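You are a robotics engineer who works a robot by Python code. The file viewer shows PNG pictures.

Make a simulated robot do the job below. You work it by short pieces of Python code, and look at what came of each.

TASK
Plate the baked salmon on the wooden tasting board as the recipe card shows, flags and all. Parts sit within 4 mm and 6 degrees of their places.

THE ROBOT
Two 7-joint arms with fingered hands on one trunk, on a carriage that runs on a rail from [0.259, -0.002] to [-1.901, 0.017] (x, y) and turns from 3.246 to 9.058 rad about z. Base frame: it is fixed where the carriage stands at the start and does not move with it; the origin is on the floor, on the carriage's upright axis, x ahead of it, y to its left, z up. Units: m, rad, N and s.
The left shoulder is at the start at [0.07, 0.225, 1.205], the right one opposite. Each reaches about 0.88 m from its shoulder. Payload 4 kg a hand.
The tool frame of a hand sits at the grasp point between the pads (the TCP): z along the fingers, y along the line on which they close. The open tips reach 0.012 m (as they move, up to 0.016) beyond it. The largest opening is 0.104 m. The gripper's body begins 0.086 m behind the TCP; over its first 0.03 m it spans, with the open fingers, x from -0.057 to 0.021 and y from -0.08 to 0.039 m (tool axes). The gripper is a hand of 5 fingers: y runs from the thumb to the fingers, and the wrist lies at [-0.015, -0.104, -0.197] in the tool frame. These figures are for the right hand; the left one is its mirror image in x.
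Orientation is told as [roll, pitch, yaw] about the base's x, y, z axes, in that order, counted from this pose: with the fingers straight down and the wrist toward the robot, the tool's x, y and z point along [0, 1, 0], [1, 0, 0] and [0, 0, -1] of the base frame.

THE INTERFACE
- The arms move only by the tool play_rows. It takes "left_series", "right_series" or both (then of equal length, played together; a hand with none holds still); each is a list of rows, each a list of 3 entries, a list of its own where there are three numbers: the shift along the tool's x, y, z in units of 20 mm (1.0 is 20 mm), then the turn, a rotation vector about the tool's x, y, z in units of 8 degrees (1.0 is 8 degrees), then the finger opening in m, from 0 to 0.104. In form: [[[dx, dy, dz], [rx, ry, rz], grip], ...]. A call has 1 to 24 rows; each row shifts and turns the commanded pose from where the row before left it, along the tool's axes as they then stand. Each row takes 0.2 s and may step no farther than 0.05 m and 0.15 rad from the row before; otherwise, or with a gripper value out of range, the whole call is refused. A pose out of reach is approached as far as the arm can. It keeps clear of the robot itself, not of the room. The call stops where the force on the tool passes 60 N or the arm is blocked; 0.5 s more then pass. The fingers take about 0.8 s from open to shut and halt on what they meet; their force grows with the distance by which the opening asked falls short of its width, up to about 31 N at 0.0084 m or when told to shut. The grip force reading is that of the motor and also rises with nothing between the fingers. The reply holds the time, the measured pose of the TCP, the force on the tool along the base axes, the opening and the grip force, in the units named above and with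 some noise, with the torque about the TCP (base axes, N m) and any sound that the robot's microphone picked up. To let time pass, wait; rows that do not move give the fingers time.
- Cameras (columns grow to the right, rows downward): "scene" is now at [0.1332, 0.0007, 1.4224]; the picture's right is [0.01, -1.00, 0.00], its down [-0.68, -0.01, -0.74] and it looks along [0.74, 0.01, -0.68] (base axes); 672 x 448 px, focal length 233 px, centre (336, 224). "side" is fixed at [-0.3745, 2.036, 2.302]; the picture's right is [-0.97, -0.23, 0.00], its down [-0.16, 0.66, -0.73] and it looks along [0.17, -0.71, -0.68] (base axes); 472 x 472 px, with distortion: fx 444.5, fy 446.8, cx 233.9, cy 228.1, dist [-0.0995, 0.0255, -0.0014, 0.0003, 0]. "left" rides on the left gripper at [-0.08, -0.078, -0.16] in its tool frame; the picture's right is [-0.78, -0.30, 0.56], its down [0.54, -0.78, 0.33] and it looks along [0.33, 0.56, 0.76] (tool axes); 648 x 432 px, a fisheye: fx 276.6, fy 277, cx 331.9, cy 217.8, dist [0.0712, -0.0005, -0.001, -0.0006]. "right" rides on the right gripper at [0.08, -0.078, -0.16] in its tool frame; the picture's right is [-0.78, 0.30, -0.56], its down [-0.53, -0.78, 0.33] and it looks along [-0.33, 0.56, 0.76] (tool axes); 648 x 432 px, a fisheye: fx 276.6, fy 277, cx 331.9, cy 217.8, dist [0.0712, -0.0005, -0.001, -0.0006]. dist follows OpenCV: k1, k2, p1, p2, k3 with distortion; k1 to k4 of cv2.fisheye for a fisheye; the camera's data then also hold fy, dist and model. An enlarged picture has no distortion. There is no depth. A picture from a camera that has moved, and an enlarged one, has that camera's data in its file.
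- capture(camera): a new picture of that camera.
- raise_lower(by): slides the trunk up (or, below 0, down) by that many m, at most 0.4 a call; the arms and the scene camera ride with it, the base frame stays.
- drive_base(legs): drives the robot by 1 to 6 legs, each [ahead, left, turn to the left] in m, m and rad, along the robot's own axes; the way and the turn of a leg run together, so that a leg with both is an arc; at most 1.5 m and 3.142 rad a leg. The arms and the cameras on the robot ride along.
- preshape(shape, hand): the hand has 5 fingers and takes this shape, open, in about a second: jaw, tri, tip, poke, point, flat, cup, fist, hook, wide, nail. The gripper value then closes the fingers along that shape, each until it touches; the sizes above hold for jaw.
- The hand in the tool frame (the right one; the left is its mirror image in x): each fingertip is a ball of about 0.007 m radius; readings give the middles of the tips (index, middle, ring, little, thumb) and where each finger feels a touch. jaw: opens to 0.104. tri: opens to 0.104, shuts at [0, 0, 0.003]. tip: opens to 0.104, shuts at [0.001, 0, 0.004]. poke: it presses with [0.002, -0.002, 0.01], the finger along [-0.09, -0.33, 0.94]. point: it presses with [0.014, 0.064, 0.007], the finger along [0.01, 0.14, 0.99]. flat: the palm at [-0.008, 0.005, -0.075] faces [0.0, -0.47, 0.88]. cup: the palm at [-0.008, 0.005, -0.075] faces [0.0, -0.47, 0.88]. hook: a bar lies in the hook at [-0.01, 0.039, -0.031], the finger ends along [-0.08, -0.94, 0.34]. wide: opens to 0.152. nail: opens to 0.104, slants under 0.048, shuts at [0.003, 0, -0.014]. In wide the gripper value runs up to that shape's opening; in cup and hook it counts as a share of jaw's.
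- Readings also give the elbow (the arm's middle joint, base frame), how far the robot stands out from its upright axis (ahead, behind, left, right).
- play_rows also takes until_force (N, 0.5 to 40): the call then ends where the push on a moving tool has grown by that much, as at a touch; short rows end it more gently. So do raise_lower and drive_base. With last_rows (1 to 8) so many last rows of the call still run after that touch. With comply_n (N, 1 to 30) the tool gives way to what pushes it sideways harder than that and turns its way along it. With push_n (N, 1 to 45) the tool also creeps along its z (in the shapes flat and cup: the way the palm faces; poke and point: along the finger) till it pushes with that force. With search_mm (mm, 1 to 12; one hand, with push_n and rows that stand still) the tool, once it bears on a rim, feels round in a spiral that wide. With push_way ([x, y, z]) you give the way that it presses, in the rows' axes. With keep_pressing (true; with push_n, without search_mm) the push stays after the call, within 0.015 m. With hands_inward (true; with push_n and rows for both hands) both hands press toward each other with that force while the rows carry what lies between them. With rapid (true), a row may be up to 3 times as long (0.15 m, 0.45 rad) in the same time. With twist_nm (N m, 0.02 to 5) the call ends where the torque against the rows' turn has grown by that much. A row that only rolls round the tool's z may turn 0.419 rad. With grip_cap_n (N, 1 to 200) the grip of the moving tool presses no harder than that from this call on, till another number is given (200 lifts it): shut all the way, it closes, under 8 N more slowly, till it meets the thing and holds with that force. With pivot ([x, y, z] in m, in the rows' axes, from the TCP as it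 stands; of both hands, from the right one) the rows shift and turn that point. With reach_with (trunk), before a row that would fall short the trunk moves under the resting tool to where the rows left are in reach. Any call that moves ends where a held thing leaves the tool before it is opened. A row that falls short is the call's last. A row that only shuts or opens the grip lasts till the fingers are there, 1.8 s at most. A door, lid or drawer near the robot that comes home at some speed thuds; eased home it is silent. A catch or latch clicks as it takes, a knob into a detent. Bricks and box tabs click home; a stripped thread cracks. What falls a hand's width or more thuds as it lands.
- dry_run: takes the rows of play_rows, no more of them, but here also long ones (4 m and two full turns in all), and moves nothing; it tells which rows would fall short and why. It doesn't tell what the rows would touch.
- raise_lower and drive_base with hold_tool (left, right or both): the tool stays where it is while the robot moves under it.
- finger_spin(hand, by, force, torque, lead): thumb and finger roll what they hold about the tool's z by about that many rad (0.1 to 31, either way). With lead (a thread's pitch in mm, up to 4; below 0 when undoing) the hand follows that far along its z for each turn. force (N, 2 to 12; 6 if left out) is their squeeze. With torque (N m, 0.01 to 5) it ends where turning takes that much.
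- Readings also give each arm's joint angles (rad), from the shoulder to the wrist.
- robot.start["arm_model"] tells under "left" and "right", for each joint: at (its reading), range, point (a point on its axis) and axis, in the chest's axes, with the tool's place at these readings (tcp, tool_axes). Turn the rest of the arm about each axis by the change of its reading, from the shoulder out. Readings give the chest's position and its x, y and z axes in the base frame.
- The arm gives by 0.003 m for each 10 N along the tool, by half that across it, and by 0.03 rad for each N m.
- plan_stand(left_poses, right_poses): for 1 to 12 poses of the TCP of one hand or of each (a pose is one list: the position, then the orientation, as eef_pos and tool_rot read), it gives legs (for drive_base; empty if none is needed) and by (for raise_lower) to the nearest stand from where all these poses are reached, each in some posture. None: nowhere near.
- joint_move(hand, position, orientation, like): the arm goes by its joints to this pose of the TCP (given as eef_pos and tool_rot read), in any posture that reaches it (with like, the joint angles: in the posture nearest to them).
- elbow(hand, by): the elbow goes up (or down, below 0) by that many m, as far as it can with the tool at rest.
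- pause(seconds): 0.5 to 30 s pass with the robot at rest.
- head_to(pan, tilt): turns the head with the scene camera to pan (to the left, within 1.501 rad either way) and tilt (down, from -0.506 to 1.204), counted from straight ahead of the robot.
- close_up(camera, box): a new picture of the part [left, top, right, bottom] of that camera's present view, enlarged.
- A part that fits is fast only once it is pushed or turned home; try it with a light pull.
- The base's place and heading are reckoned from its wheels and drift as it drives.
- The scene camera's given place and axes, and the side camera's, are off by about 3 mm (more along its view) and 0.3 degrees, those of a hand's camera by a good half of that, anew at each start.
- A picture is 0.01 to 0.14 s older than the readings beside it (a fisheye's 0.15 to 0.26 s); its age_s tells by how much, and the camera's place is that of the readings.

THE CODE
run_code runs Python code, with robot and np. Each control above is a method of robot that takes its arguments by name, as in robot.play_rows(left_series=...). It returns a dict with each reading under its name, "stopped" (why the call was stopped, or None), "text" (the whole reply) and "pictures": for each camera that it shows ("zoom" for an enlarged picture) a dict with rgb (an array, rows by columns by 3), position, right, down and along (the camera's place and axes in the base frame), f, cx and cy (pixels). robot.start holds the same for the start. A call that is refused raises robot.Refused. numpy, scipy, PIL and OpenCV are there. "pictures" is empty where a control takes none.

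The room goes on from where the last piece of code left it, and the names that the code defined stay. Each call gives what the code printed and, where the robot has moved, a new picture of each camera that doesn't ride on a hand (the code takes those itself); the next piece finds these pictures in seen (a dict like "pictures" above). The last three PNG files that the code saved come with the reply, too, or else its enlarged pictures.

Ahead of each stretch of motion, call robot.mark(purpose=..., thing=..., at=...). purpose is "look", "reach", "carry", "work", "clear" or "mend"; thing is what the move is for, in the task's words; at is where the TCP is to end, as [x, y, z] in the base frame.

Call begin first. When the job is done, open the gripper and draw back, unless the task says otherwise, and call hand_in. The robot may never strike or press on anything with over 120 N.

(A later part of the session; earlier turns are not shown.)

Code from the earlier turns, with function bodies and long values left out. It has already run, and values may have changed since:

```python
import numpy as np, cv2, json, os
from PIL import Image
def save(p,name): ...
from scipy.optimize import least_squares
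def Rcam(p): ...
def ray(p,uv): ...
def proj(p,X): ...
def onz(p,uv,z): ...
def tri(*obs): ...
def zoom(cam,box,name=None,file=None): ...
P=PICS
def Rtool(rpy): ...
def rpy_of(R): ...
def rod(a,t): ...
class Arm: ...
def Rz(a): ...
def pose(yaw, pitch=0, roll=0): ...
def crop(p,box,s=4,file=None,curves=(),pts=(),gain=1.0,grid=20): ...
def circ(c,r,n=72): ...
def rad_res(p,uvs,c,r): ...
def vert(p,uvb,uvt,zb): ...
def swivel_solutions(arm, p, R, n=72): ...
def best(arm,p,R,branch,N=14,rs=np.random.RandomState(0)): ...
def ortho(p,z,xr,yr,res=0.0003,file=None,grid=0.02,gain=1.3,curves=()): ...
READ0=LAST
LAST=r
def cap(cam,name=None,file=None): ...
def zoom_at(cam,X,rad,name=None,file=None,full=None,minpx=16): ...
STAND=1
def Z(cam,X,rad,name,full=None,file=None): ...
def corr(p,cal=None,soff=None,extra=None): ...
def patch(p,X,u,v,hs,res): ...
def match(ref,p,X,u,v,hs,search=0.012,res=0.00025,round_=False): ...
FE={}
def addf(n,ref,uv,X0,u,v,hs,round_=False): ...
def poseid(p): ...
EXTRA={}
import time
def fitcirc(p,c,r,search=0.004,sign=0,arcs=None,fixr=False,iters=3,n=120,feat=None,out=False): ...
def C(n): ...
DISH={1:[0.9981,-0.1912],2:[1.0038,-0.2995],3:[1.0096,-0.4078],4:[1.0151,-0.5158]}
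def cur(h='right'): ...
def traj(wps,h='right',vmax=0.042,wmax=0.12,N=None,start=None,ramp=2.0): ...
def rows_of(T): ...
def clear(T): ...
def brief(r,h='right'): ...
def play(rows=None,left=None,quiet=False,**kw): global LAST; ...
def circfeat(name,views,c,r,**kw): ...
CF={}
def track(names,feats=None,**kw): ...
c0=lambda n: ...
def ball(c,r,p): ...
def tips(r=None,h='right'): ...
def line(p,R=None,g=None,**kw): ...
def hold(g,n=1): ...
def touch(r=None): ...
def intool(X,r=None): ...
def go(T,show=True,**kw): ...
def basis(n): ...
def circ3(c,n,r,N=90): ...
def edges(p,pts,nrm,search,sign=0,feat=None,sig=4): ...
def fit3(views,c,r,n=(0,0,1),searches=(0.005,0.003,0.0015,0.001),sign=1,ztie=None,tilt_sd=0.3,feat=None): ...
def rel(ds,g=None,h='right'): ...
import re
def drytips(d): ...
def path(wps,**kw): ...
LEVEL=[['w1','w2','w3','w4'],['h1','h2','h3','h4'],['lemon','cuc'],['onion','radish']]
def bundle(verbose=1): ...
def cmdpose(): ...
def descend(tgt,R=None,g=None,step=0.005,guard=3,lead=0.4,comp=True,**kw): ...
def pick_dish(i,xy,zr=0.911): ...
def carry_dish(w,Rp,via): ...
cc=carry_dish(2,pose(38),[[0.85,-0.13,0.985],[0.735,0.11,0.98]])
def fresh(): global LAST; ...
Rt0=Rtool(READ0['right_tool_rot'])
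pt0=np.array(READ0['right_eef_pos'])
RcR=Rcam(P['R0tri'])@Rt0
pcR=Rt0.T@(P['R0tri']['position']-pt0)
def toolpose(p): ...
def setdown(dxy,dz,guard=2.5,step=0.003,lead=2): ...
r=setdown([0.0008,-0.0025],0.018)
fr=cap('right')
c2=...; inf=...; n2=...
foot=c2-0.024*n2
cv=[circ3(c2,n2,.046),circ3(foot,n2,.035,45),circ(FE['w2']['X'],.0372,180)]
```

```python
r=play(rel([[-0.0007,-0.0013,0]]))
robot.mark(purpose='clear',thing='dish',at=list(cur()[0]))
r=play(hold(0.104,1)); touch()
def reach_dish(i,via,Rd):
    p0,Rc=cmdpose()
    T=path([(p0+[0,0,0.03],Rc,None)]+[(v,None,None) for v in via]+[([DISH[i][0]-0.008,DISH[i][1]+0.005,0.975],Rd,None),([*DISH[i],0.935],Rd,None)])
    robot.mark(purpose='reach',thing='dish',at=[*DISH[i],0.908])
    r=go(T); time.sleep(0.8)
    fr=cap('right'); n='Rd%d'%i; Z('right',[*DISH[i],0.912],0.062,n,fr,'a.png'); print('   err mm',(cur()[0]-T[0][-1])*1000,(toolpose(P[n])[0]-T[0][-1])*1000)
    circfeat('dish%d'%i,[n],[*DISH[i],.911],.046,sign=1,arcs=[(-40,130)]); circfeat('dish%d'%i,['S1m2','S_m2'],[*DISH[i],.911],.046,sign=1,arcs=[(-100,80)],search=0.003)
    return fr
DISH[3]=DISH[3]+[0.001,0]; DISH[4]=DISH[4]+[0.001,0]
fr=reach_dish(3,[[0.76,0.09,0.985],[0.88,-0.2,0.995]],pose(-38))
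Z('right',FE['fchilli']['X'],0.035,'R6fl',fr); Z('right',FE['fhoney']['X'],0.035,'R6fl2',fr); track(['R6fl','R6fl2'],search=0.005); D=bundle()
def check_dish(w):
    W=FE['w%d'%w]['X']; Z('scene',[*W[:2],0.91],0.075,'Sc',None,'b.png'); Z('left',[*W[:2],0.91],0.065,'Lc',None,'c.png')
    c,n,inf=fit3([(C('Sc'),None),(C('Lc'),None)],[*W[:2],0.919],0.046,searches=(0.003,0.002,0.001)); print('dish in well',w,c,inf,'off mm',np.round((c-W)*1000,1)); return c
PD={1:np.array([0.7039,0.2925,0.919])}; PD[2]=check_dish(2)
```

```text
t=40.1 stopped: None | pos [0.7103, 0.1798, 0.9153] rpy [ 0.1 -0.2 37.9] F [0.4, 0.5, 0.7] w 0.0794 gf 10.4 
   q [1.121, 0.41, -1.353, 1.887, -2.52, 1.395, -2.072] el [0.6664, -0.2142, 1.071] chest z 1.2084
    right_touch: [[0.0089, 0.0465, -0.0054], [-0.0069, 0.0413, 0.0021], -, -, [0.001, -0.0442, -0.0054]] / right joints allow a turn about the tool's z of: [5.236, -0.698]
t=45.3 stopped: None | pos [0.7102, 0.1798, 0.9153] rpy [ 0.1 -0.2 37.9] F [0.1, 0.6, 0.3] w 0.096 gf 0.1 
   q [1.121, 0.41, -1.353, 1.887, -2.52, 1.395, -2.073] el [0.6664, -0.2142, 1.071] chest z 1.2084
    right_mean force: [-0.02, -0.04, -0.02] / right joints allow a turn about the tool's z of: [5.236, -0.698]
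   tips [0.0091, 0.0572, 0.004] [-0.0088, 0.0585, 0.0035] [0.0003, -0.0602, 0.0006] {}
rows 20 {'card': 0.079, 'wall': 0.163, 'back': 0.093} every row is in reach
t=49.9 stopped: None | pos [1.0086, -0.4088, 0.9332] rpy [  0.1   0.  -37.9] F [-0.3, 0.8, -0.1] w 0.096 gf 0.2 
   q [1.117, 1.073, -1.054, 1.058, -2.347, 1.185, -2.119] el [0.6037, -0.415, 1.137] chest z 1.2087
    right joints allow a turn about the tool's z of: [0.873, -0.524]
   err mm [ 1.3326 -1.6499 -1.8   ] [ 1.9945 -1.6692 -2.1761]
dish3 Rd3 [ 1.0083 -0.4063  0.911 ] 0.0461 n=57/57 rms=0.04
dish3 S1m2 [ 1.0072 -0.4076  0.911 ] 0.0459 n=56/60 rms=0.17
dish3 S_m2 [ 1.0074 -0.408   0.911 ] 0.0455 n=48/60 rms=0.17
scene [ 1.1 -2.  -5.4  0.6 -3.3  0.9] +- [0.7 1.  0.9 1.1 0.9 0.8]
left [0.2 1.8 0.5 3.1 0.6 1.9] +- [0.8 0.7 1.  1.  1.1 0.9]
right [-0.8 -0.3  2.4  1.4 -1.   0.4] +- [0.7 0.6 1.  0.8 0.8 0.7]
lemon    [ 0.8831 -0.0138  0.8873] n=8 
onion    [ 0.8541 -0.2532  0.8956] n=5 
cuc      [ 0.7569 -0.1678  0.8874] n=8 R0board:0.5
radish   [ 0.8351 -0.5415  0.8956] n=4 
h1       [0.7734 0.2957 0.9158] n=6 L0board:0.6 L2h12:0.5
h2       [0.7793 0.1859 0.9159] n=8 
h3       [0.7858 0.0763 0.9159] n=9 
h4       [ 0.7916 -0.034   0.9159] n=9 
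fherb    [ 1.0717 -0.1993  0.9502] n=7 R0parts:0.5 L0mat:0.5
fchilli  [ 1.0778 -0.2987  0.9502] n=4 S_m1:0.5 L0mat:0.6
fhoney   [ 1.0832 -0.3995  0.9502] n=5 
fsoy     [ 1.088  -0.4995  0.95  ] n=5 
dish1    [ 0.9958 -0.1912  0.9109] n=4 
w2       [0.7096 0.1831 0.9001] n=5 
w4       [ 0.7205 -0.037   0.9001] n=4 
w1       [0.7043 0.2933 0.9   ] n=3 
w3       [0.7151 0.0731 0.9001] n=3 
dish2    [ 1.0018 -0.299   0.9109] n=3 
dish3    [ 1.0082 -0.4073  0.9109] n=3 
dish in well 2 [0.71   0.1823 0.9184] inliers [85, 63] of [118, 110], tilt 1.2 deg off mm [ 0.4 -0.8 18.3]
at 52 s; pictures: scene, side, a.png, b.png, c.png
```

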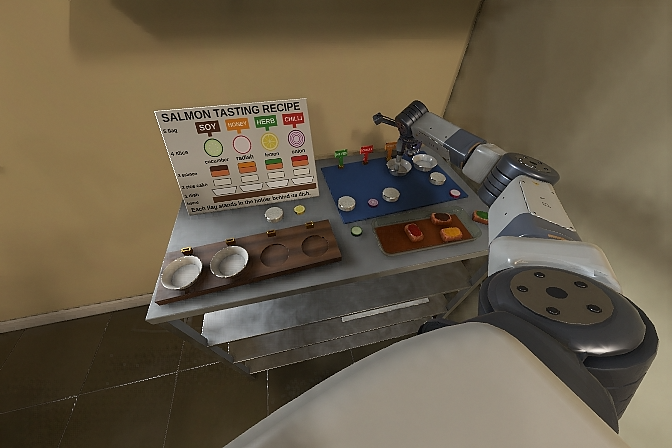

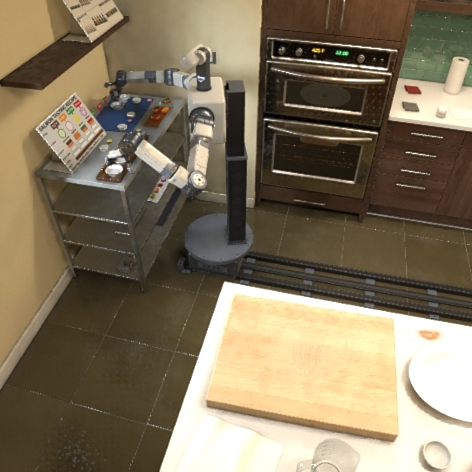

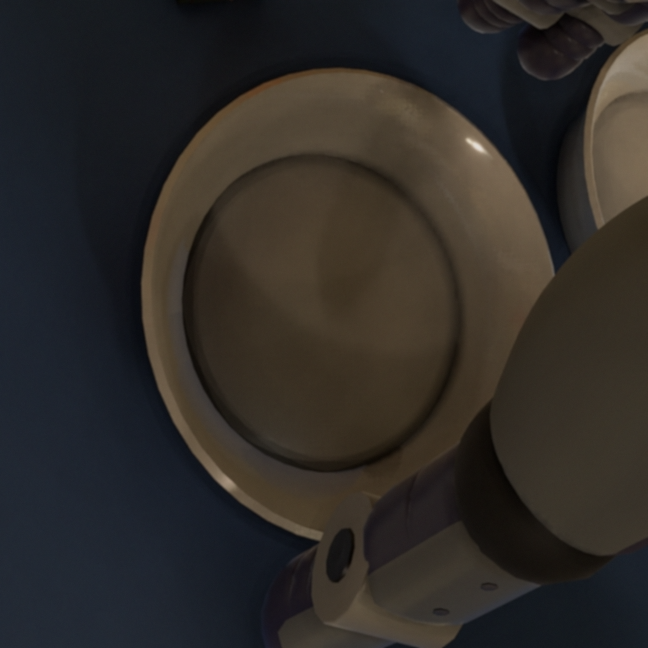

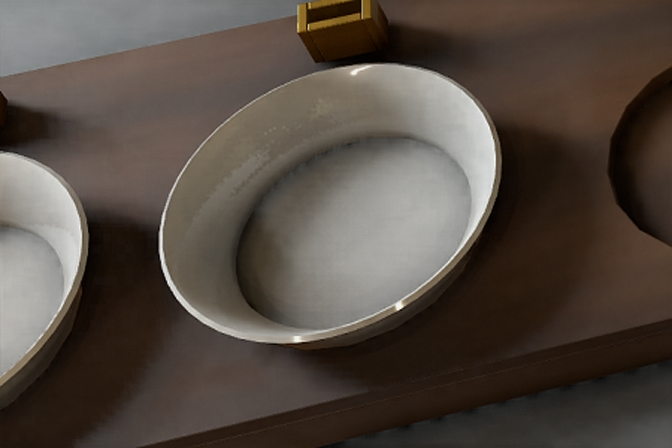

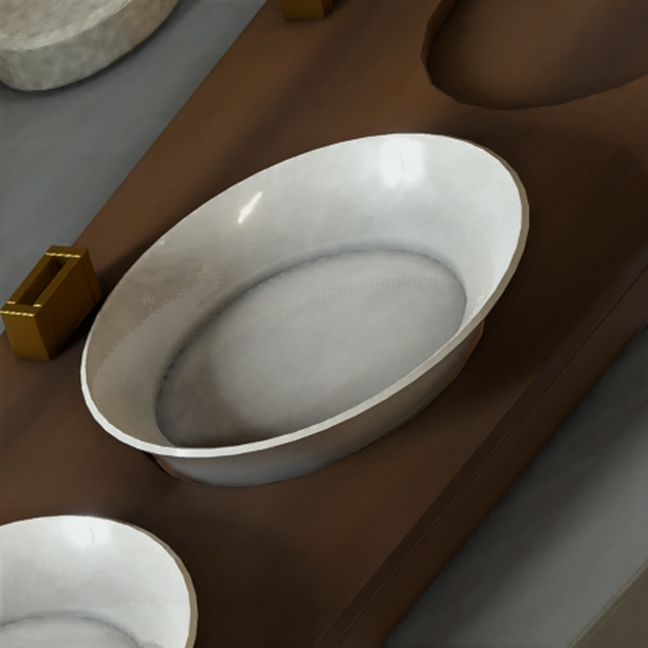

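```python
def descend(tgt,R=None,g=None,step=0.005,guard=3,lead=0.4,comp=0.5,**kw):
    pc,Rc=cmdpose(); pm=toolpose(cap('right'))[0]; e=(pm-pc)*comp
    t=np.array(tgt,float)-e; mid=np.r_[t[:2],pc[2]+(t[2]-pc[2])*lead]; R=Rc if R is None else R
    T=traj([(mid,R,g),(t,R,g)],start=(pc,Rc),vmax=step,wmax=0.03,ramp=0.5)
    if guard: kw['until_force']=guard
    r=play(rows_of(T),**kw); print('   before',np.round((pm-pc)*1000,1),'err mm',np.round((cur()[0]-tgt)*1000,1)); return r
def intool2(X,p):
    a,R=toolpose(p); return R.T@(np.array(X)-a)
def carry_dish(w,Rp,via):
    p0,Rc=cmdpose(); W=FE['w%d'%w]['X']; t=LAST['right_touch']; oy=(t[0][1]+0.0008+t[4][1])/2 if t[0] and t[4] else 0; zr=t[4][2]
    H=W-Rp@[0.0005,oy,0]
    T=path([(p0+[-0.004,0,0.035],Rc,None)]+[(v,None,None) for v in via]+[([H[0]+0.002,H[1]-0.005,0.955],Rp,None),([H[0],H[1],0.93],Rp,None)])
    robot.mark(purpose='carry',thing='dish',at=[W[0],W[1],0.916])
    r=go(T); touch(); time.sleep(0.8)
    fr=cap('right'); Z('right',cur()[0]-[0,0,0.01],0.07,'Rh',fr); Z('left',cur()[0]-[0,0,0.01],0.07,'Lh',None); pm=toolpose(P['Rh'])[0]; print('   err mm',(pm-T[0][-1])*1000)
    c2,n2,inf=fit3([(C('Rh'),[(45,215)]),(C('Lh'),[(250,20),(70,200)])],pm+[0,0,-zr],0.046,searches=(0.004,0.002,0.001),tilt_sd=0.05); foot=c2-0.024*n2
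    print(c2,n2,inf,intool2(c2,P['Rh']),'foot',foot,'to well',(W-foot)*1000)
    cv=[circ3(c2,n2,.046),circ3(foot,n2,.035,45),circ(W,.0372,180)]
    Image.fromarray(np.hstack([crop(C('Rh'),(0,0,648,648),1,curves=cv,grid=0,gain=1.3),crop(C('Lh'),(0,0,648,648),1,curves=cv,grid=0,gain=1.3)])).save('a.png')
    return foot
pick_dish(3,[1.0083,-0.4065])
foot=carry_dish(3,pose(38),[[0.87,-0.23,0.985],[0.745,0.0,0.98]])
```

```text
t=56.1 stopped: None | pos [1.0067, -0.4067, 0.9094] rpy [  0.1   0.  -37.9] F [-0.2, -0.2, -0.7] w 0.096 gf 0.1 
   q [1.079, 1.058, -1.066, 1.042, -2.358, 1.141, -2.087] el [0.6021, -0.4125, 1.1303] chest z 1.2087
    right joints allow a turn about the tool's z of: [0.873, -0.524]
   before [ 2.  -0.9 -2.9] err mm [-1.6 -0.2  1.6]
t=57.3 stopped: None | pos [1.0068, -0.4069, 0.9092] rpy [  0.1   0.  -37.9] F [0.9, 0.3, 0.4] w 0.0839 gf 10.0 
   q [1.079, 1.058, -1.066, 1.042, -2.358, 1.141, -2.087] el [0.6005, -0.4124, 1.1295] chest z 1.2087
    right_mean force: [-0.09, 0.05, 0.08] / right_touch: [[0.0093, 0.0442, -0.0039], [-0.008, 0.0442, 0.0016], -, -, [-0.0002, -0.0439, -0.0036]] / right joints allow a turn about the tool's z of: [0.873, -0.524]
   tips [0.009, 0.0488, 0.004] [-0.0087, 0.0486, 0.0039] [0.0001, -0.0488, 0.0028] {'right_touch': [[0.0093, 0.0442, -0.0039], [-0.008, 0.0442, 0.0016], None, None, [-0.0002, -0.0439, -0.0036]]}
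rows 18 {'card': 0.116, 'wall': 0.164, 'back': 0.106} every row is in reach
t=61.4 stopped: None | pos [0.716, 0.0731, 0.9294] rpy [-0.1  0.1 38.1] F [0.4, -0.1, -1.0] w 0.0821 gf 10.2 
   q [1.068, 0.731, -1.264, 2.135, -2.442, 1.363, -2.154] el [0.6451, -0.3244, 1.0841] chest z 1.206
    right_touch: [[0.0085, 0.0457, -0.0036], [-0.0078, 0.0441, 0.0021], -, -, [0.0, -0.0442, -0.0047]] / right joints allow a turn about the tool's z of: [5.411, -0.698]
   tips [0.009, 0.0488, 0.004] [-0.0087, 0.0486, 0.0039] [0.0001, -0.0488, 0.0028] {'right_touch': [[0.0085, 0.0457, -0.0036], [-0.0078, 0.0441, 0.0021], None, None, [0.0, -0.0442, -0.0047]]}
   err mm [-0.2011  0.7485 -2.7497]
[0.7148 0.0732 0.9345] [0.0296 0.0192 0.9994] inliers [52, 33] of [53, 53], tilt 2.0 deg [ 0.0001  0.     -0.0073] foot [0.7141 0.0728 0.9105] to well [  1.0671   0.3201 -10.491 ]
at 61 s; pictures: scene, side, a.png
```

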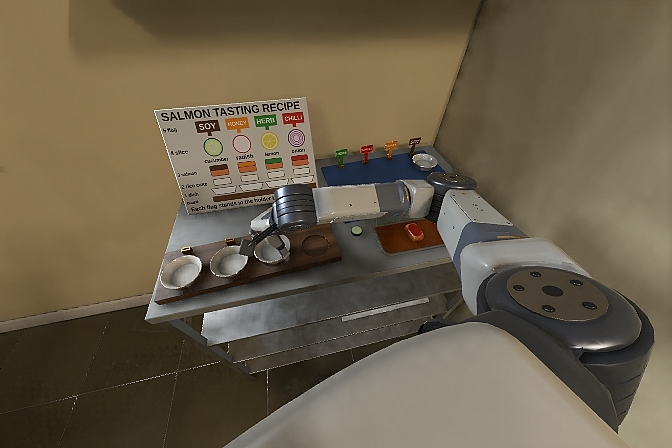

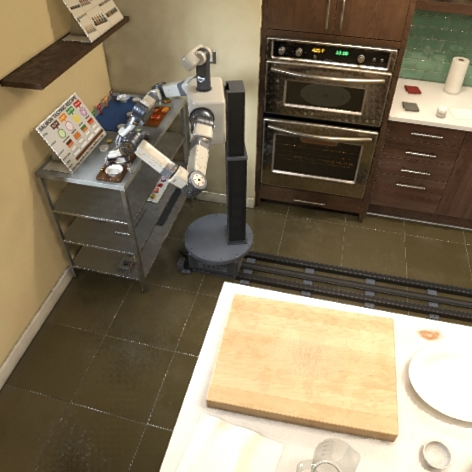

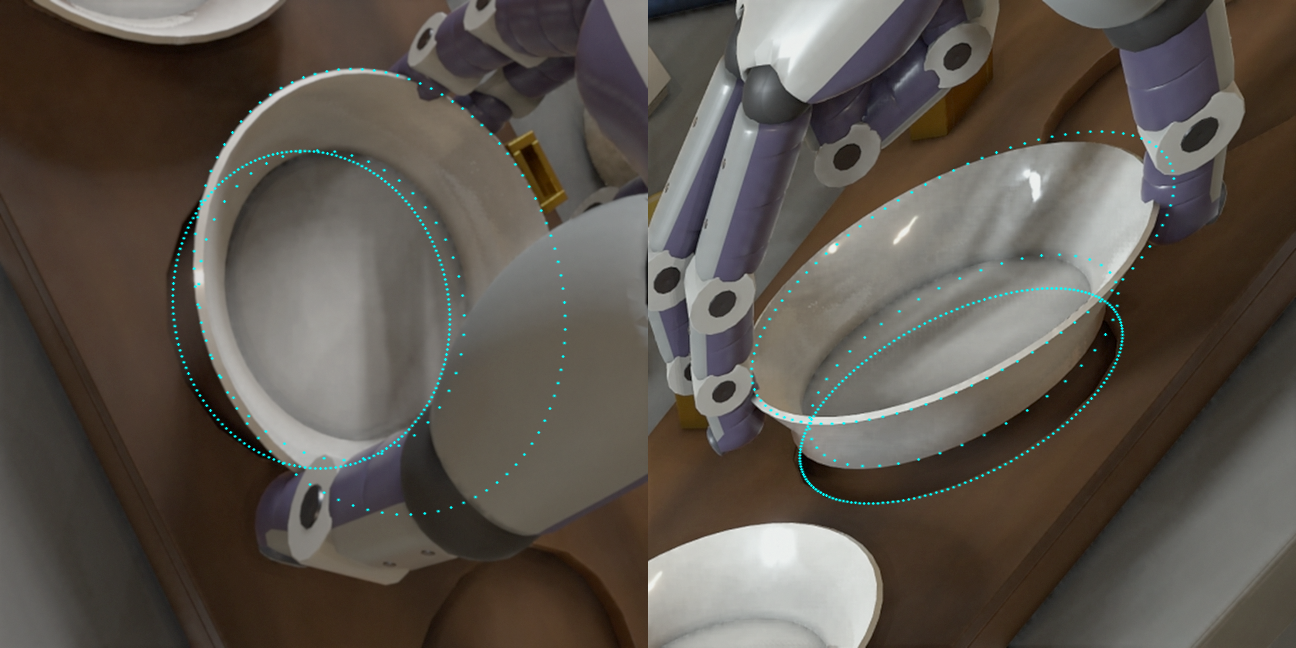

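```python
print('last',cur()[0],LAST['right_tool_rot']); a,R=toolpose(P['Rh']); print('pic',a,rpy_of(R),P['Rh']['position'])
p=cap('right'); a,R=toolpose(p); print('pic now',a,rpy_of(R),p['position'])
LAST=robot.pause(seconds=0.5); brief(LAST); print(LAST['chest position'],LAST['chest axes'])
p=cap('right'); a,R=toolpose(p); print('pic now',a,rpy_of(R),p['position']); print(cmdpose()[0])
```

```text
last [0.716  0.0731 0.9294] [-0.001, 0.001, 0.665]
pic [0.7148 0.0731 0.9273] [-0.0012  0.0006  0.6652] [0.604  0.0879 1.0889]
pic now [0.7148 0.0731 0.9273] [-0.0012  0.0006  0.6652] [0.604  0.0879 1.0889]
t=62.0 stopped: None | pos [0.7159, 0.0729, 0.9295] rpy [-0.1  0.  38.1] F [0.1, 0.4, -1.4] w 0.0818 gf 9.8 
   q [1.068, 0.731, -1.264, 2.135, -2.44, 1.361, -2.154] el [0.6451, -0.3244, 1.0841] chest z 1.206
    right_mean force: [-0.1, -0.13, -1.0] / right_touch: [[0.009, 0.0457, -0.005], [-0.0083, 0.0428, 0.0009], -, -, [0.0009, -0.0443, -0.0049]]
[0.2179, -0.0011, 1.206] [[0.9491, 0.3151, -0.0001], [-0.3151, 0.9491, 0.0], [0.0001, 0.0001, 1.0]]
pic now [0.7148 0.0729 0.9274] [-0.0004  0.0003  0.6649] [0.604  0.0876 1.0891]
[0.7155 0.0719 0.93  ]
at 62 s; pictures: scene, side
```

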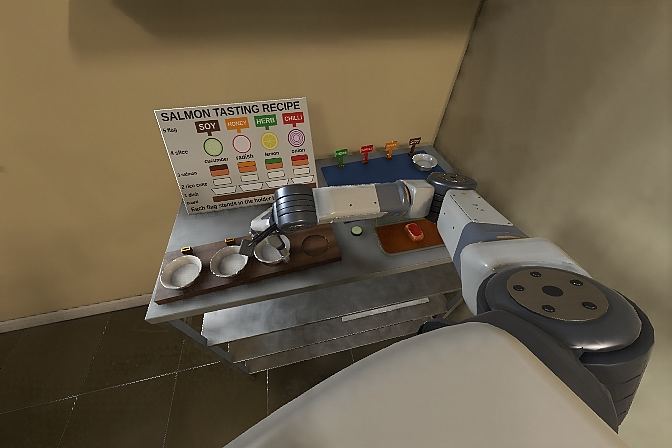

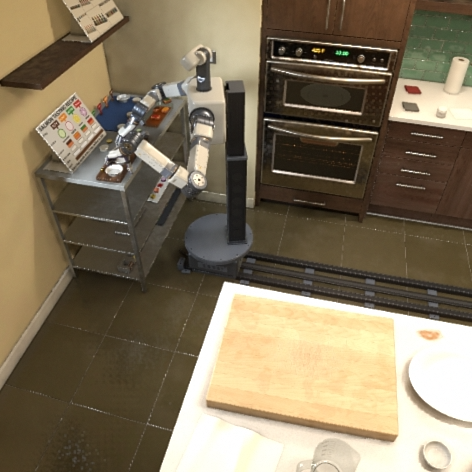

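```python
MOVE=100; pcR=np.array([0.08,-0.078,-0.160]); CNT=0
_play=play
def play(*a,**k):
    global MOVE
    MOVE+=1; return _play(*a,**k)
def poseid(p): return p.get('pid') or ((p['cam'],p['stand'])+tuple(np.round(p['position'],2)))
def Z(cam,X,rad,name=None,full=None,file=None):
    global CNT
    CNT+=1; name=name or '%s%d_%d'%(cam[0].upper(),MOVE,CNT)
    p=zoom_at(cam,X,rad,name,file,full); p['stand']=STAND; p['pid']=(cam,STAND,MOVE); return name
src=open('/dev/null').read()
import types
XS=[0.0007,0.0008]
def reg(cam,feats,circles=(),full=None,search=0.004,sd=0.0008,verbose=True):
    """picture-pose refinement on known static marks; circles: (name, radius, kwargs)"""
    full=full or cap(cam); H,W=full['rgb'].shape[:2]; names=[]; pid=(cam,STAND,MOVE)
    vis=lambda X:(lambda uv:8<uv[0]<W-8 and 8<uv[1]<H-8)(proj(full,X)[0])
    for k in feats:
        if vis(FE[k]['X']): n=Z(cam,FE[k]['X'],max(FE[k]['hs'])+0.012,None,full); track([n],feats=[k],search=search,thr=0.75); names+=[(k,n)] if n in FE[k]['obs'] else []
    for k,rr,kw in circles:
        if not vis(FE[k]['X']): continue
        n=Z(cam,FE[k]['X'],rr+0.012,None,full)
        try: cc,_,inf=fitcirc(C(n),FE[k]['X'],rr,fixr=True,search=0.003,**kw)
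        except Exception as e: print(k,'failed'); continue
        a,b=map(int,re.findall(r'n=(\d+)/(\d+)',inf)[0])
        if a>0.5*b: FE[k]['obs'][n]=(proj(C(n),cc)[0],1); names.append((k,n))
        if verbose: print('   ',k,inf,np.round((cc-FE[k]['X'])[:2]*1000,1))
    def f(x):
        out=[x/np.r_[[sd]*3,[0.0008]*3]]
        for k,n in names:
            o,d=ray(corr(P[n],extra=x),FE[k]['obs'][n][0]); out.append(np.cross(FE[k]['X']-o,d)/0.00025)
        return np.concatenate(out)
    s=least_squares(f,np.zeros(6),loss='soft_l1',f_scale=2,x_scale=1e-3); EXTRA[pid]=s.x
    if verbose: print('   reg',cam,[k for k,n in names],'shift(base) mm',np.round(Rcam(full).T@s.x[:3]*1000,1),'res',np.round(np.linalg.norm(s.fun[6:].reshape(-1,3),axis=1)*0.25,1))
    return full
def truetool(n):
    q=corr(P[n],cal=np.zeros(6),extra=EXTRA.get(poseid(P[n]))); return toolpose(q)
# loosen the per-picture prior in the joint fit
import marshal
code=bundle.__code__; consts=list(code.co_consts)
def patch_consts(co):
    cs=[]
    for c in co.co_consts:
        if isinstance(c,types.CodeType): c=patch_consts(c)
        elif co.co_name=='res' and isinstance(c,float) and c==0.0002: c=0.0007
        cs.append(c)
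    return co.replace(co_consts=tuple(cs))
bundle.__code__=patch_consts(code)
D=bundle()
# placed dishes become marks too
for w,names in [(1,['S5w1','L5w1']),(2,['Sc','Lc'])]:
    for n in names: P[n+'_%d'%w]=P[n]
    circfeat('pd%d'%w,[n+'_%d'%w for n in names],PD[w],0.046,sign=1,search=0.002)
LEVEL.append(['pd1','pd2','pd3','pd4']); D=bundle(0); print(FE['pd1']['X'],FE['pd2']['X'])
fr=reg('right',['h3','h4','h2','lemon'],[('w4',.0372,{}),('w3',.0372,dict(arcs=[(130,215)])),('pd2',.046,dict(sign=1))])
n=Z('right',cur()[0]-[0,0,0.01],0.07,None,fr); pm=truetool(n)[0]; print('tool',pm,'cmd',cmdpose()[0],'read',cur()[0])
c2,n2,inf=fit3([(C(n),[(45,215)])],pm+[0,0,0.0045],0.046,searches=(0.003,0.002,0.001),tilt_sd=0.03,ztie=(pm[2]+0.0045,0.0007)); foot=c2-0.024*n2; W=FE['w3']['X']
print(c2,n2,inf,'foot',foot,'to well',(W-foot)*1000)
crop(C(n),(0,0,648,648),1,'a.png',curves=[circ3(c2,n2,.046),circ(W,.0372,180)],grid=0,gain=1.5)
```

```text
scene [ 0.9 -2.  -5.4  0.2 -3.4 -0.1] +- [1.  1.2 1.2 1.3 1.1 1. ]
left [-0.2  1.2  0.6  2.6  0.9  1.1] +- [0.9 0.8 1.1 1.2 1.2 1. ]
right [-0.2 -0.2  2.1  0.9 -0.8 -0.6] +- [0.8 0.7 1.1 1.  0.9 0.9]
lemon    [ 0.8836 -0.0139  0.8875] n=8 
onion    [ 0.8545 -0.2533  0.8955] n=5 
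cuc      [ 0.7571 -0.1678  0.8875] n=8 
radish   [ 0.8351 -0.5415  0.8955] n=4 
h1       [0.7738 0.2958 0.9162] n=6 L0board:0.5
h2       [0.7797 0.1859 0.9163] n=8 
h3       [0.7861 0.0763 0.9163] n=9 
h4       [ 0.7918 -0.0339  0.9162] n=9 
fherb    [ 1.0719 -0.1993  0.9505] n=7 
fchilli  [ 1.0775 -0.2992  0.9505] n=4 
fhoney   [ 1.0831 -0.3996  0.9505] n=5 
fsoy     [ 1.0881 -0.4999  0.9501] n=5 
dish1    [ 0.996  -0.1912  0.9113] n=4 
w2       [0.71   0.1832 0.9003] n=5 
w4       [ 0.7208 -0.037   0.9003] n=4 
w1       [0.7048 0.2934 0.9003] n=3 
w3       [0.7154 0.0731 0.9003] n=3 
dish2    [ 1.0016 -0.2991  0.9113] n=3 
dish3    [ 1.0078 -0.4075  0.9113] n=3 
pd1 S5w1_1 [0.7043 0.2927 0.919 ] 0.0461 n=117/120 rms=0.09
pd1 L5w1_1 [0.7057 0.292  0.919 ] 0.0461 n=120/120 rms=0.11
pd2 Sc_2 [0.7102 0.1825 0.9184] 0.0461 n=119/120 rms=0.09
pd2 Lc_2 [0.7119 0.1819 0.9184] 0.0462 n=120/120 rms=0.10
[0.7054 0.2925 0.9205] [0.7108 0.1821 0.9205]
    w4 n=100/120 rms=0.19 [-0.1  0.2]
    w3 n=27/28 rms=0.15 [-0.6  0.4]
    pd2 n=95/120 rms=0.33 [-1.8 -0.3]
   reg right ['h3', 'h4', 'h2', 'w4', 'w3', 'pd2'] shift(base) mm [ 0.4 -0.4  0.2] res [0.3 0.2 0.1 0.2 0.1 1. ]
tool [0.7151 0.0723 0.9292] cmd [0.7155 0.0719 0.93  ] read [0.7159 0.0729 0.9295]
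[0.7161 0.0728 0.9337] [0.0048 0.0015 1.    ] inliers [52] of [53], tilt 0.3 deg foot [0.716  0.0728 0.9097] to well [-0.2069  0.4081 -9.5786]
at 62 s; pictures: scene, side, a.png
```

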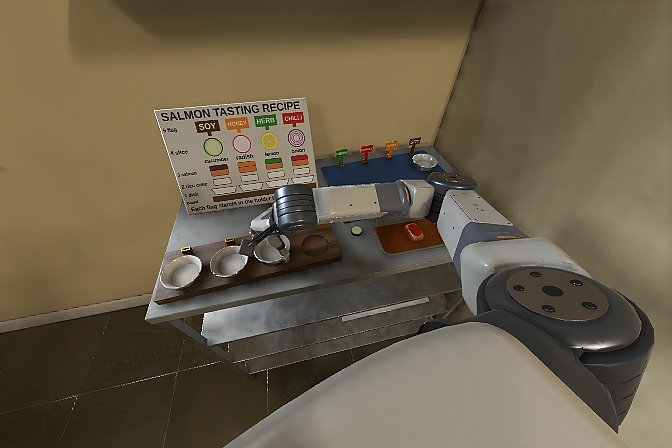

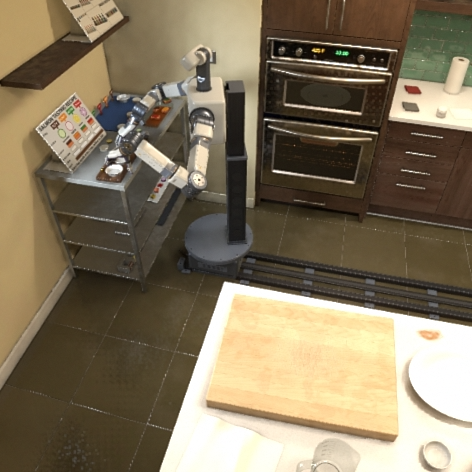

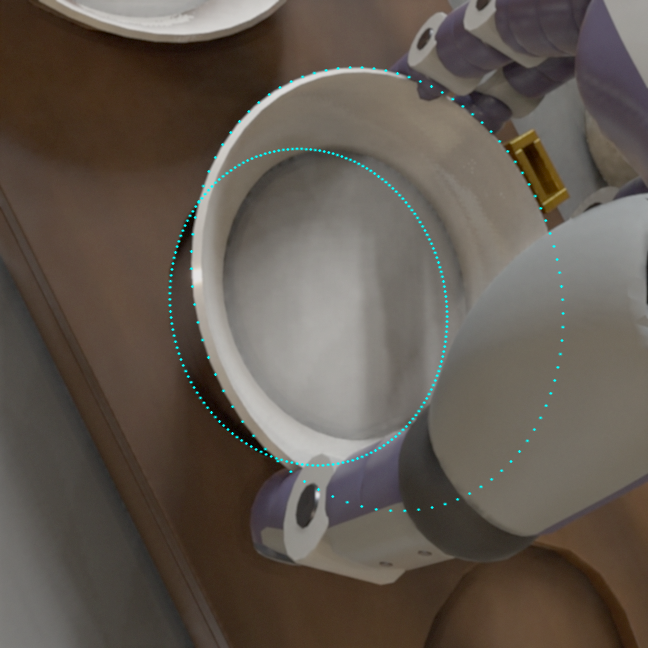

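```python
for k in ('pd1','pd2'): FE.pop(k); CF.pop(k)
r=setdown([-0.0002,0.0004],0.018); touch()
assert r['stopped'] and cur()[0][2]<0.9175
robot.mark(purpose='clear',thing='dish',at=list(cur()[0]))
r=play(rel([[0,0,0.0002],[0,0,0.0003]],0.104)); touch()
fr=reach_dish(4,[[0.78,-0.03,0.985],[0.90,-0.32,0.995]],pose(-40))
fr=reg('right',['fhoney','fsoy','fchilli','radish'],full=fr)
n=Z('right',[*DISH[4],0.912],0.062,None,fr); c,_,inf=fitcirc(C(n),[*DISH[4],.9113],.046,sign=1,arcs=[(-40,130)],fixr=True); print(c,inf,'tool',truetool(n)[0],'cmd',cmdpose()[0],'read',cur()[0])
def check_dish(w):
    W=FE['w%d'%w]['X']; hs=['h1','h2','h3','h4']; fs=reg('scene',hs+['lemon','cuc','c_rice','c_cuc'],verbose=False); fl=reg('left',hs+['lemon','c_rice','c_cuc'],verbose=False)
    for k in w_list(w):
        W=FE['w%d'%k]['X']; a=Z('scene',[*W[:2],0.91],0.075,None,fs,'b.png'); b=Z('left',[*W[:2],0.91],0.065,None,fl,'c.png')
        circfeat('pd%d'%k,[a,b],[*W[:2],0.9195],0.046,sign=1,search=0.003); X,e=tri(*[(C(n),FE['pd%d'%k]['obs'][n][0]) for n in (a,b)]); FE['pd%d'%k]['X']=X
        print('dish in well',k,X,'off mm',np.round((X-W)*1000,1),np.round(np.array(e)*1000,1))
w_list=lambda w:range(1,w+1)
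check_dish(3)
```

```text
t=63.9 stopped: stopped in row 6 (right hand): the force on the tool changed by as much as was asked; the commanded pose now lies on the row's line, as far along as the tool got | pos [0.7141, 0.0725, 0.9161] rpy [-0.1  0.  38.1] F [0.4, 0.2, 1.4] w 0.0811 gf 10.1 
   q [1.045, 0.731, -1.279, 2.124, -2.471, 1.339, -2.149] el [0.6435, -0.3243, 1.0762] chest z 1.2059
    right_touch: [[0.0087, 0.0454, -0.0052], [-0.0078, 0.0429, 0.0023], -, -, [0.0017, -0.0442, -0.0038]] / right joints allow a turn about the tool's z of: [5.411, -0.698] / stopped in row 6 (right hand): the force on the tool changed by as much as was asked; the commanded pose now lies on the row's line, as far along as the tool got
   moved mm [ -1.8  -0.4 -13.4]
   tips [0.009, 0.0488, 0.004] [-0.0087, 0.0486, 0.0039] [0.0008, -0.0487, 0.0025] {'right_touch': [[0.0087, 0.0454, -0.0052], [-0.0078, 0.0429, 0.0023], None, None, [0.0017, -0.0442, -0.0038]]}
t=69.2 stopped: None | pos [0.7143, 0.0726, 0.916] rpy [-0.1  0.  38.1] F [0.6, 0.2, -0.7] w 0.0983 gf 0.1 
   q [1.045, 0.731, -1.279, 2.124, -2.473, 1.339, -2.149] el [0.6435, -0.3243, 1.0762] chest z 1.206
    right joints allow a turn about the tool's z of: [5.411, -0.698]
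   tips [0.0092, 0.0571, 0.0032] [-0.0089, 0.0586, 0.0043] [0.0001, -0.0597, 0.0005] {}
rows 20 {'card': 0.096, 'wall': 0.055, 'back': 0.088} every row is in reach
t=73.7 stopped: None | pos [1.0128, -0.5152, 0.9354] rpy [ -0.1   0.1 -39.9] F [0.4, 0.8, 0.2] w 0.0983 gf 0.0 
   q [1.157, 1.059, -0.993, 0.71, -2.271, 1.044, -2.414] el [0.6065, -0.4108, 1.1405] chest z 1.206
    right joints allow a turn about the tool's z of: [0.524, -0.349]
   err mm [-0.2847  0.0162  0.4   ] [ 0.4516  1.4899 -0.3564]
dish4 Rd4 [ 1.0134 -0.5135  0.911 ] 0.046 n=57/57 rms=0.06
dish4 S1m2 [ 1.0135 -0.5158  0.911 ] 0.046 n=56/60 rms=0.17
dish4 S_m2 [ 1.0136 -0.516   0.911 ] 0.0456 n=47/60 rms=0.21
   reg right ['fhoney', 'fsoy'] shift(base) mm [ 0.5 -2.5 -0. ] res [0.3 0.2]
[ 1.0138 -0.5159  0.9113] n=57/57 rms=0.06 tool [ 1.014  -0.5163  0.9346] cmd [ 1.0138 -0.5152  0.9348] read [ 1.0128 -0.5152  0.9354]
pd1 S103_28 [0.7044 0.2924 0.9195] 0.0461 n=116/120 rms=0.08
pd1 L103_29 [0.7044 0.2932 0.9195] 0.0459 n=120/120 rms=0.10
dish in well 1 [0.7049 0.2928 0.9188] off mm [-0.3 -0.8 18.6] [0. 0.]
pd2 S103_30 [0.7099 0.182  0.9195] 0.0461 n=120/120 rms=0.08
pd2 L103_31 [0.7097 0.1829 0.9195] 0.046 n=120/120 rms=0.07
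dish in well 2 [0.7104 0.1822 0.9188] off mm [ 0.  -1.1 18.6] [0. 0.]
pd3 S103_32 [0.7154 0.0729 0.9195] 0.0461 n=120/120 rms=0.07
pd3 L103_33 [0.7155 0.0738 0.9195] 0.0461 n=118/120 rms=0.14
dish in well 3 [0.7161 0.073  0.9187] off mm [ 0.3 -0.2 18.6] [0.1 0.1]
at 74 s; pictures: scene, side, a.png, b.png, c.png
```

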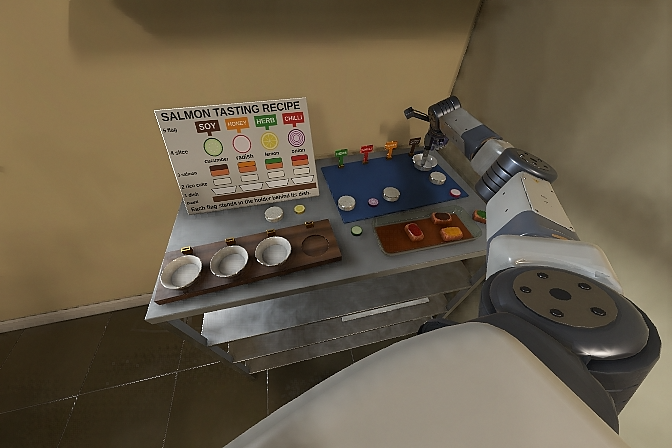

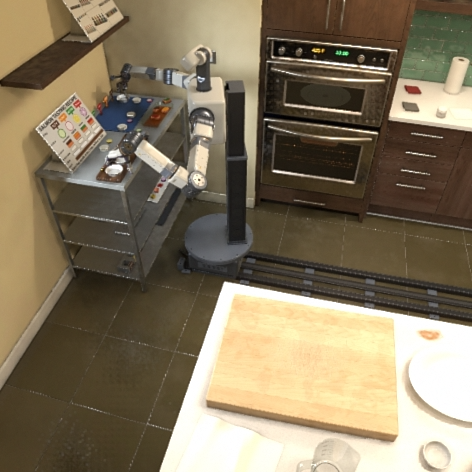

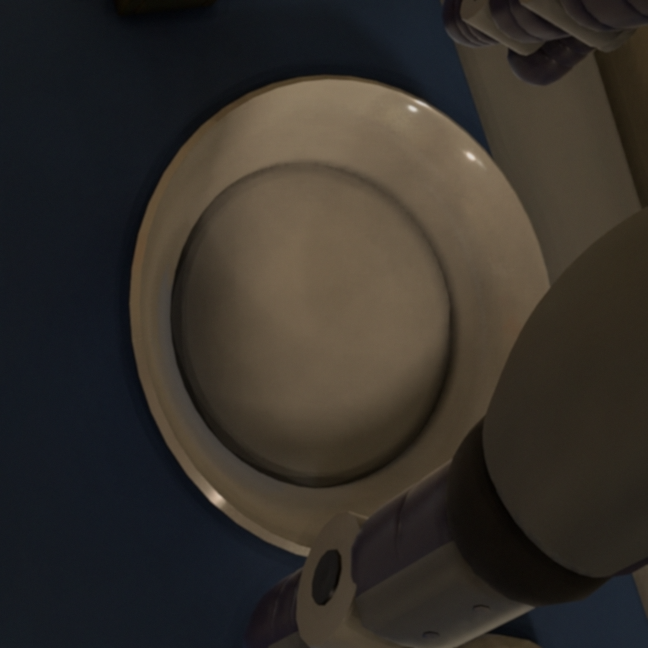

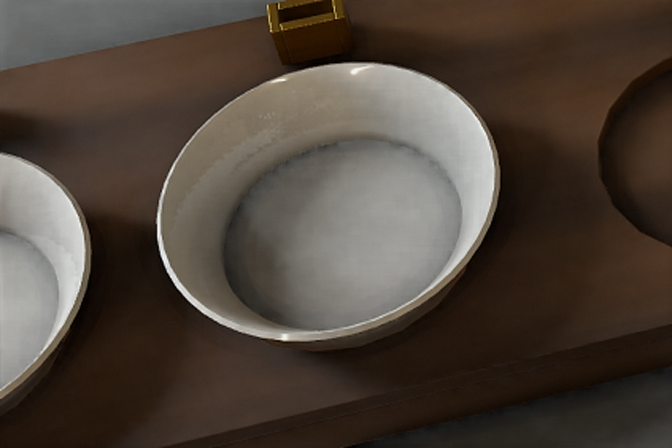

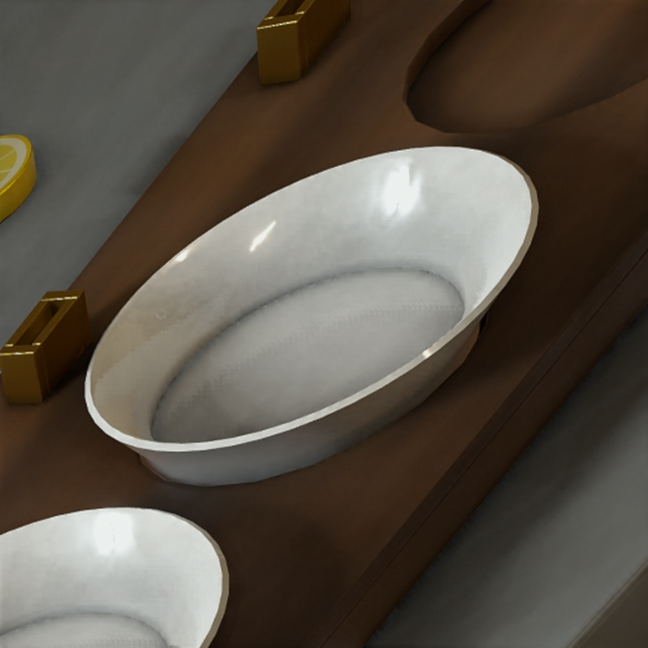

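```python
def descend(tgt,R=None,g=None,step=0.005,guard=3,lead=0.4,e=(0,0,0),**kw):
    pc,Rc=cmdpose(); t=np.array(tgt,float)-e; mid=np.r_[t[:2],pc[2]+(t[2]-pc[2])*lead]; R=Rc if R is None else R
    T=traj([(mid,R,g),(t,R,g)],start=(pc,Rc),vmax=step,wmax=0.03,ramp=0.5)
    if guard: kw['until_force']=guard
    r=play(rows_of(T),**kw); print('   read-target mm',np.round((cur()[0]-tgt)*1000,1)); return r
pick_dish(4,[1.0137,-0.5154])
p0,Rc=cmdpose(); W=FE['w4']['X']; Rp=pose(38); t=LAST['right_touch']; oy=(t[0][1]+0.0008+t[4][1])/2; H=W-Rp@[0.0003,oy,0]
T=path([(p0+[-0.004,0,0.035],Rc,None),([0.89,-0.35,0.985],None,None),([0.755,-0.11,0.98],None,None),([H[0]+0.002,H[1]-0.005,0.955],Rp,None),([H[0],H[1],0.93],Rp,None)])
robot.mark(purpose='carry',thing='dish',at=[W[0],W[1],0.916])
r=go(T); touch(); time.sleep(0.8)
fr=reg('right',['h3','h4','lemon','cuc'],[('w4',.0372,dict(arcs=[(130,215)])),('pd3',.046,dict(sign=1))])
n=Z('right',cur()[0]-[0,0,0.01],0.07,None,fr); pm=truetool(n)[0]; print('tool',pm,'cmd',cmdpose()[0],'read',cur()[0]); zr=-LAST['right_touch'][4][2]
c2,n2,inf=fit3([(C(n),[(45,215)])],pm+[0,0,zr],0.046,searches=(0.003,0.002,0.001),tilt_sd=0.03,ztie=(pm[2]+zr,0.0007)); foot=c2-0.024*n2
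print(c2,n2,inf,'foot',foot,'to well',(W-foot)*1000)
crop(C(n),(0,0,648,648),1,'a.png',curves=[circ3(c2,n2,.046),circ(W,.0372,180)],grid=0,gain=1.5)
```

```text
t=75.6 stopped: None | pos [1.0123, -0.5155, 0.908] rpy [ -0.1  -0.1 -39.9] F [-0.6, 0.6, 0.3] w 0.0983 gf 0.1 
   q [1.115, 1.04, -1.0, 0.679, -2.264, 0.988, -2.403] el [0.6053, -0.4104, 1.1337] chest z 1.206
    right joints allow a turn about the tool's z of: [0.524, -0.349]
   read-target mm [-1.4 -0.1  0.2]
t=76.7 stopped: None | pos [1.0122, -0.5158, 0.9079] rpy [ -0.1  -0.1 -39.9] F [0.2, 0.2, -0.3] w 0.0881 gf 10.1 
   q [1.115, 1.04, -1.0, 0.679, -2.264, 0.988, -2.402] el [0.6098, -0.4078, 1.1313] chest z 1.206
    right_mean force: [-0.12, 0.01, -0.14] / right_touch: [[0.0093, 0.0459, -0.0042], [-0.0072, 0.0431, 0.002], -, -, [0.0003, -0.0436, -0.0036]] / right joints allow a turn about the tool's z of: [0.524, -0.349]
   tips [0.0087, 0.0544, 0.0046] [-0.0086, 0.0477, 0.0048] [0.0001, -0.0478, 0.0031] {'right_touch': [[0.0093, 0.0459, -0.0042], [-0.0072, 0.0431, 0.002], None, None, [0.0003, -0.0436, -0.0036]]}
rows 18 {'card': 0.151, 'wall': 0.054, 'back': 0.101} every row is in reach
t=80.9 stopped: None | pos [0.7193, -0.0377, 0.9303] rpy [ 0.  -0.1 38. ] F [1.2, 0.1, -1.3] w 0.0878 gf 10.0 
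   q [0.942, 1.1, -1.145, 2.278, -2.34, 1.178, -2.295] el [0.5855, -0.4282, 1.1162] chest z 1.207
    right_touch: [[0.0089, 0.0473, -0.0014], [-0.0072, 0.0441, 0.0017], -, -, [0.0006, -0.0422, -0.0037]] / right joints allow a turn about the tool's z of: [5.585, -0.524]
   tips [0.0094, 0.0538, 0.0041] [-0.0086, 0.0477, 0.0048] [0.0002, -0.047, 0.0038] {'right_touch': [[0.0089, 0.0473, -0.0014], [-0.0072, 0.0441, 0.0017], None, None, [0.0006, -0.0422, -0.0037]]}
    w4 n=24/28 rms=0.14 [-0.3 -0.2]
    pd3 n=102/120 rms=0.10 [-0.5 -0.6]
   reg right ['h3', 'h4', 'cuc', 'w4', 'pd3'] shift(base) mm [-0.   0.1  0.5] res [0.1 0.4 0.  0.1 0.2]
tool [ 0.7195 -0.0371  0.9315] cmd [ 0.7201 -0.0384  0.9299] read [ 0.7193 -0.0377  0.9303]
[ 0.7201 -0.0338  0.9351] [-0.0534  0.0897  0.9945] inliers [52] of [52], tilt 6.0 deg foot [ 0.7214 -0.0359  0.9113] to well [ -0.3839  -1.0744 -11.0909]
at 81 s; pictures: scene, side, a.png
```

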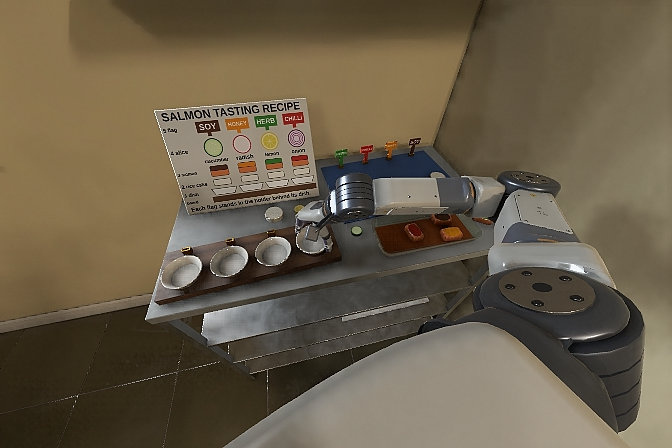

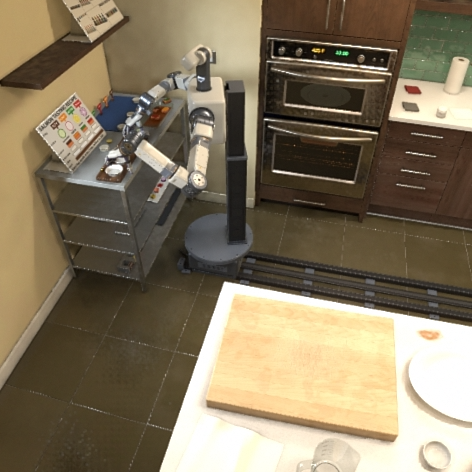

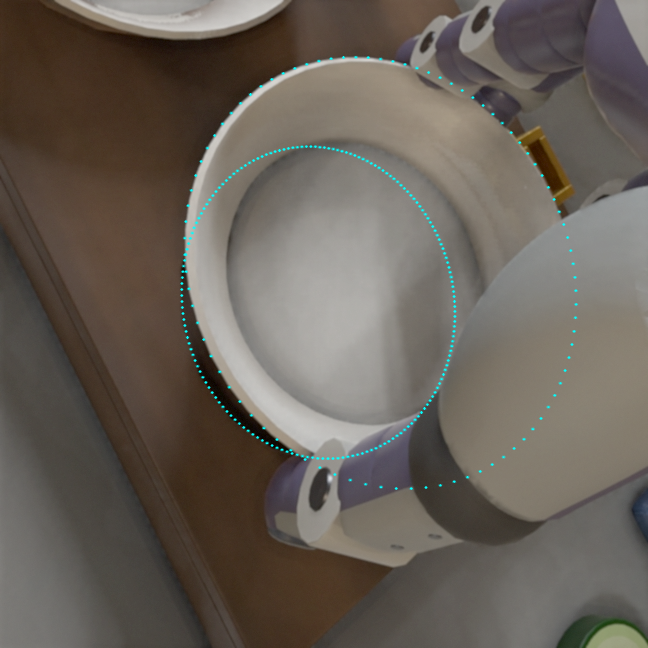

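```python
fl=reg('left',['h1','h2','h3','c_rice','c_cuc'],[('pd2',.046,dict(sign=1)),('pd3',.046,dict(sign=1))]); nl=Z('left',cur()[0],0.065,None,fl)
c2,n2,inf=fit3([(C(n),[(45,215)]),(C(nl),[(255,300),(75,200)])],c2,0.046,n=n2,searches=(0.002,0.001),tilt_sd=0.3); foot=c2-0.024*n2
print(c2,n2,inf,'foot',foot,'to well',(W-foot)*1000)
cv=[circ3(c2,n2,.046),circ3(foot,n2,.035,45)]
Image.fromarray(np.hstack([crop(C(n),(0,0,648,648),1,curves=cv,grid=0,gain=1.3),crop(C(nl),(0,0,648,648),1,curves=cv,grid=0,gain=1.3)])).save('a.png')
```

```text
pd2 n=120/120 rms=0.25 [ 0.6 -0.2]
    pd3 n=120/120 rms=0.31 [ 0.8 -0.5]
   reg left ['h2', 'h3', 'c_rice', 'c_cuc', 'pd2', 'pd3'] shift(base) mm [-0.  -0.3 -0.5] res [0.1 0.1 0.  0.1 0.1 0.1]
[ 0.7201 -0.0337  0.9354] [-0.0517  0.0957  0.9941] inliers [52, 50] of [52, 51], tilt 6.2 deg foot [ 0.7213 -0.036   0.9115] to well [ -0.3208  -0.9737 -11.3345]
at 81 s; pictures: a.png
```

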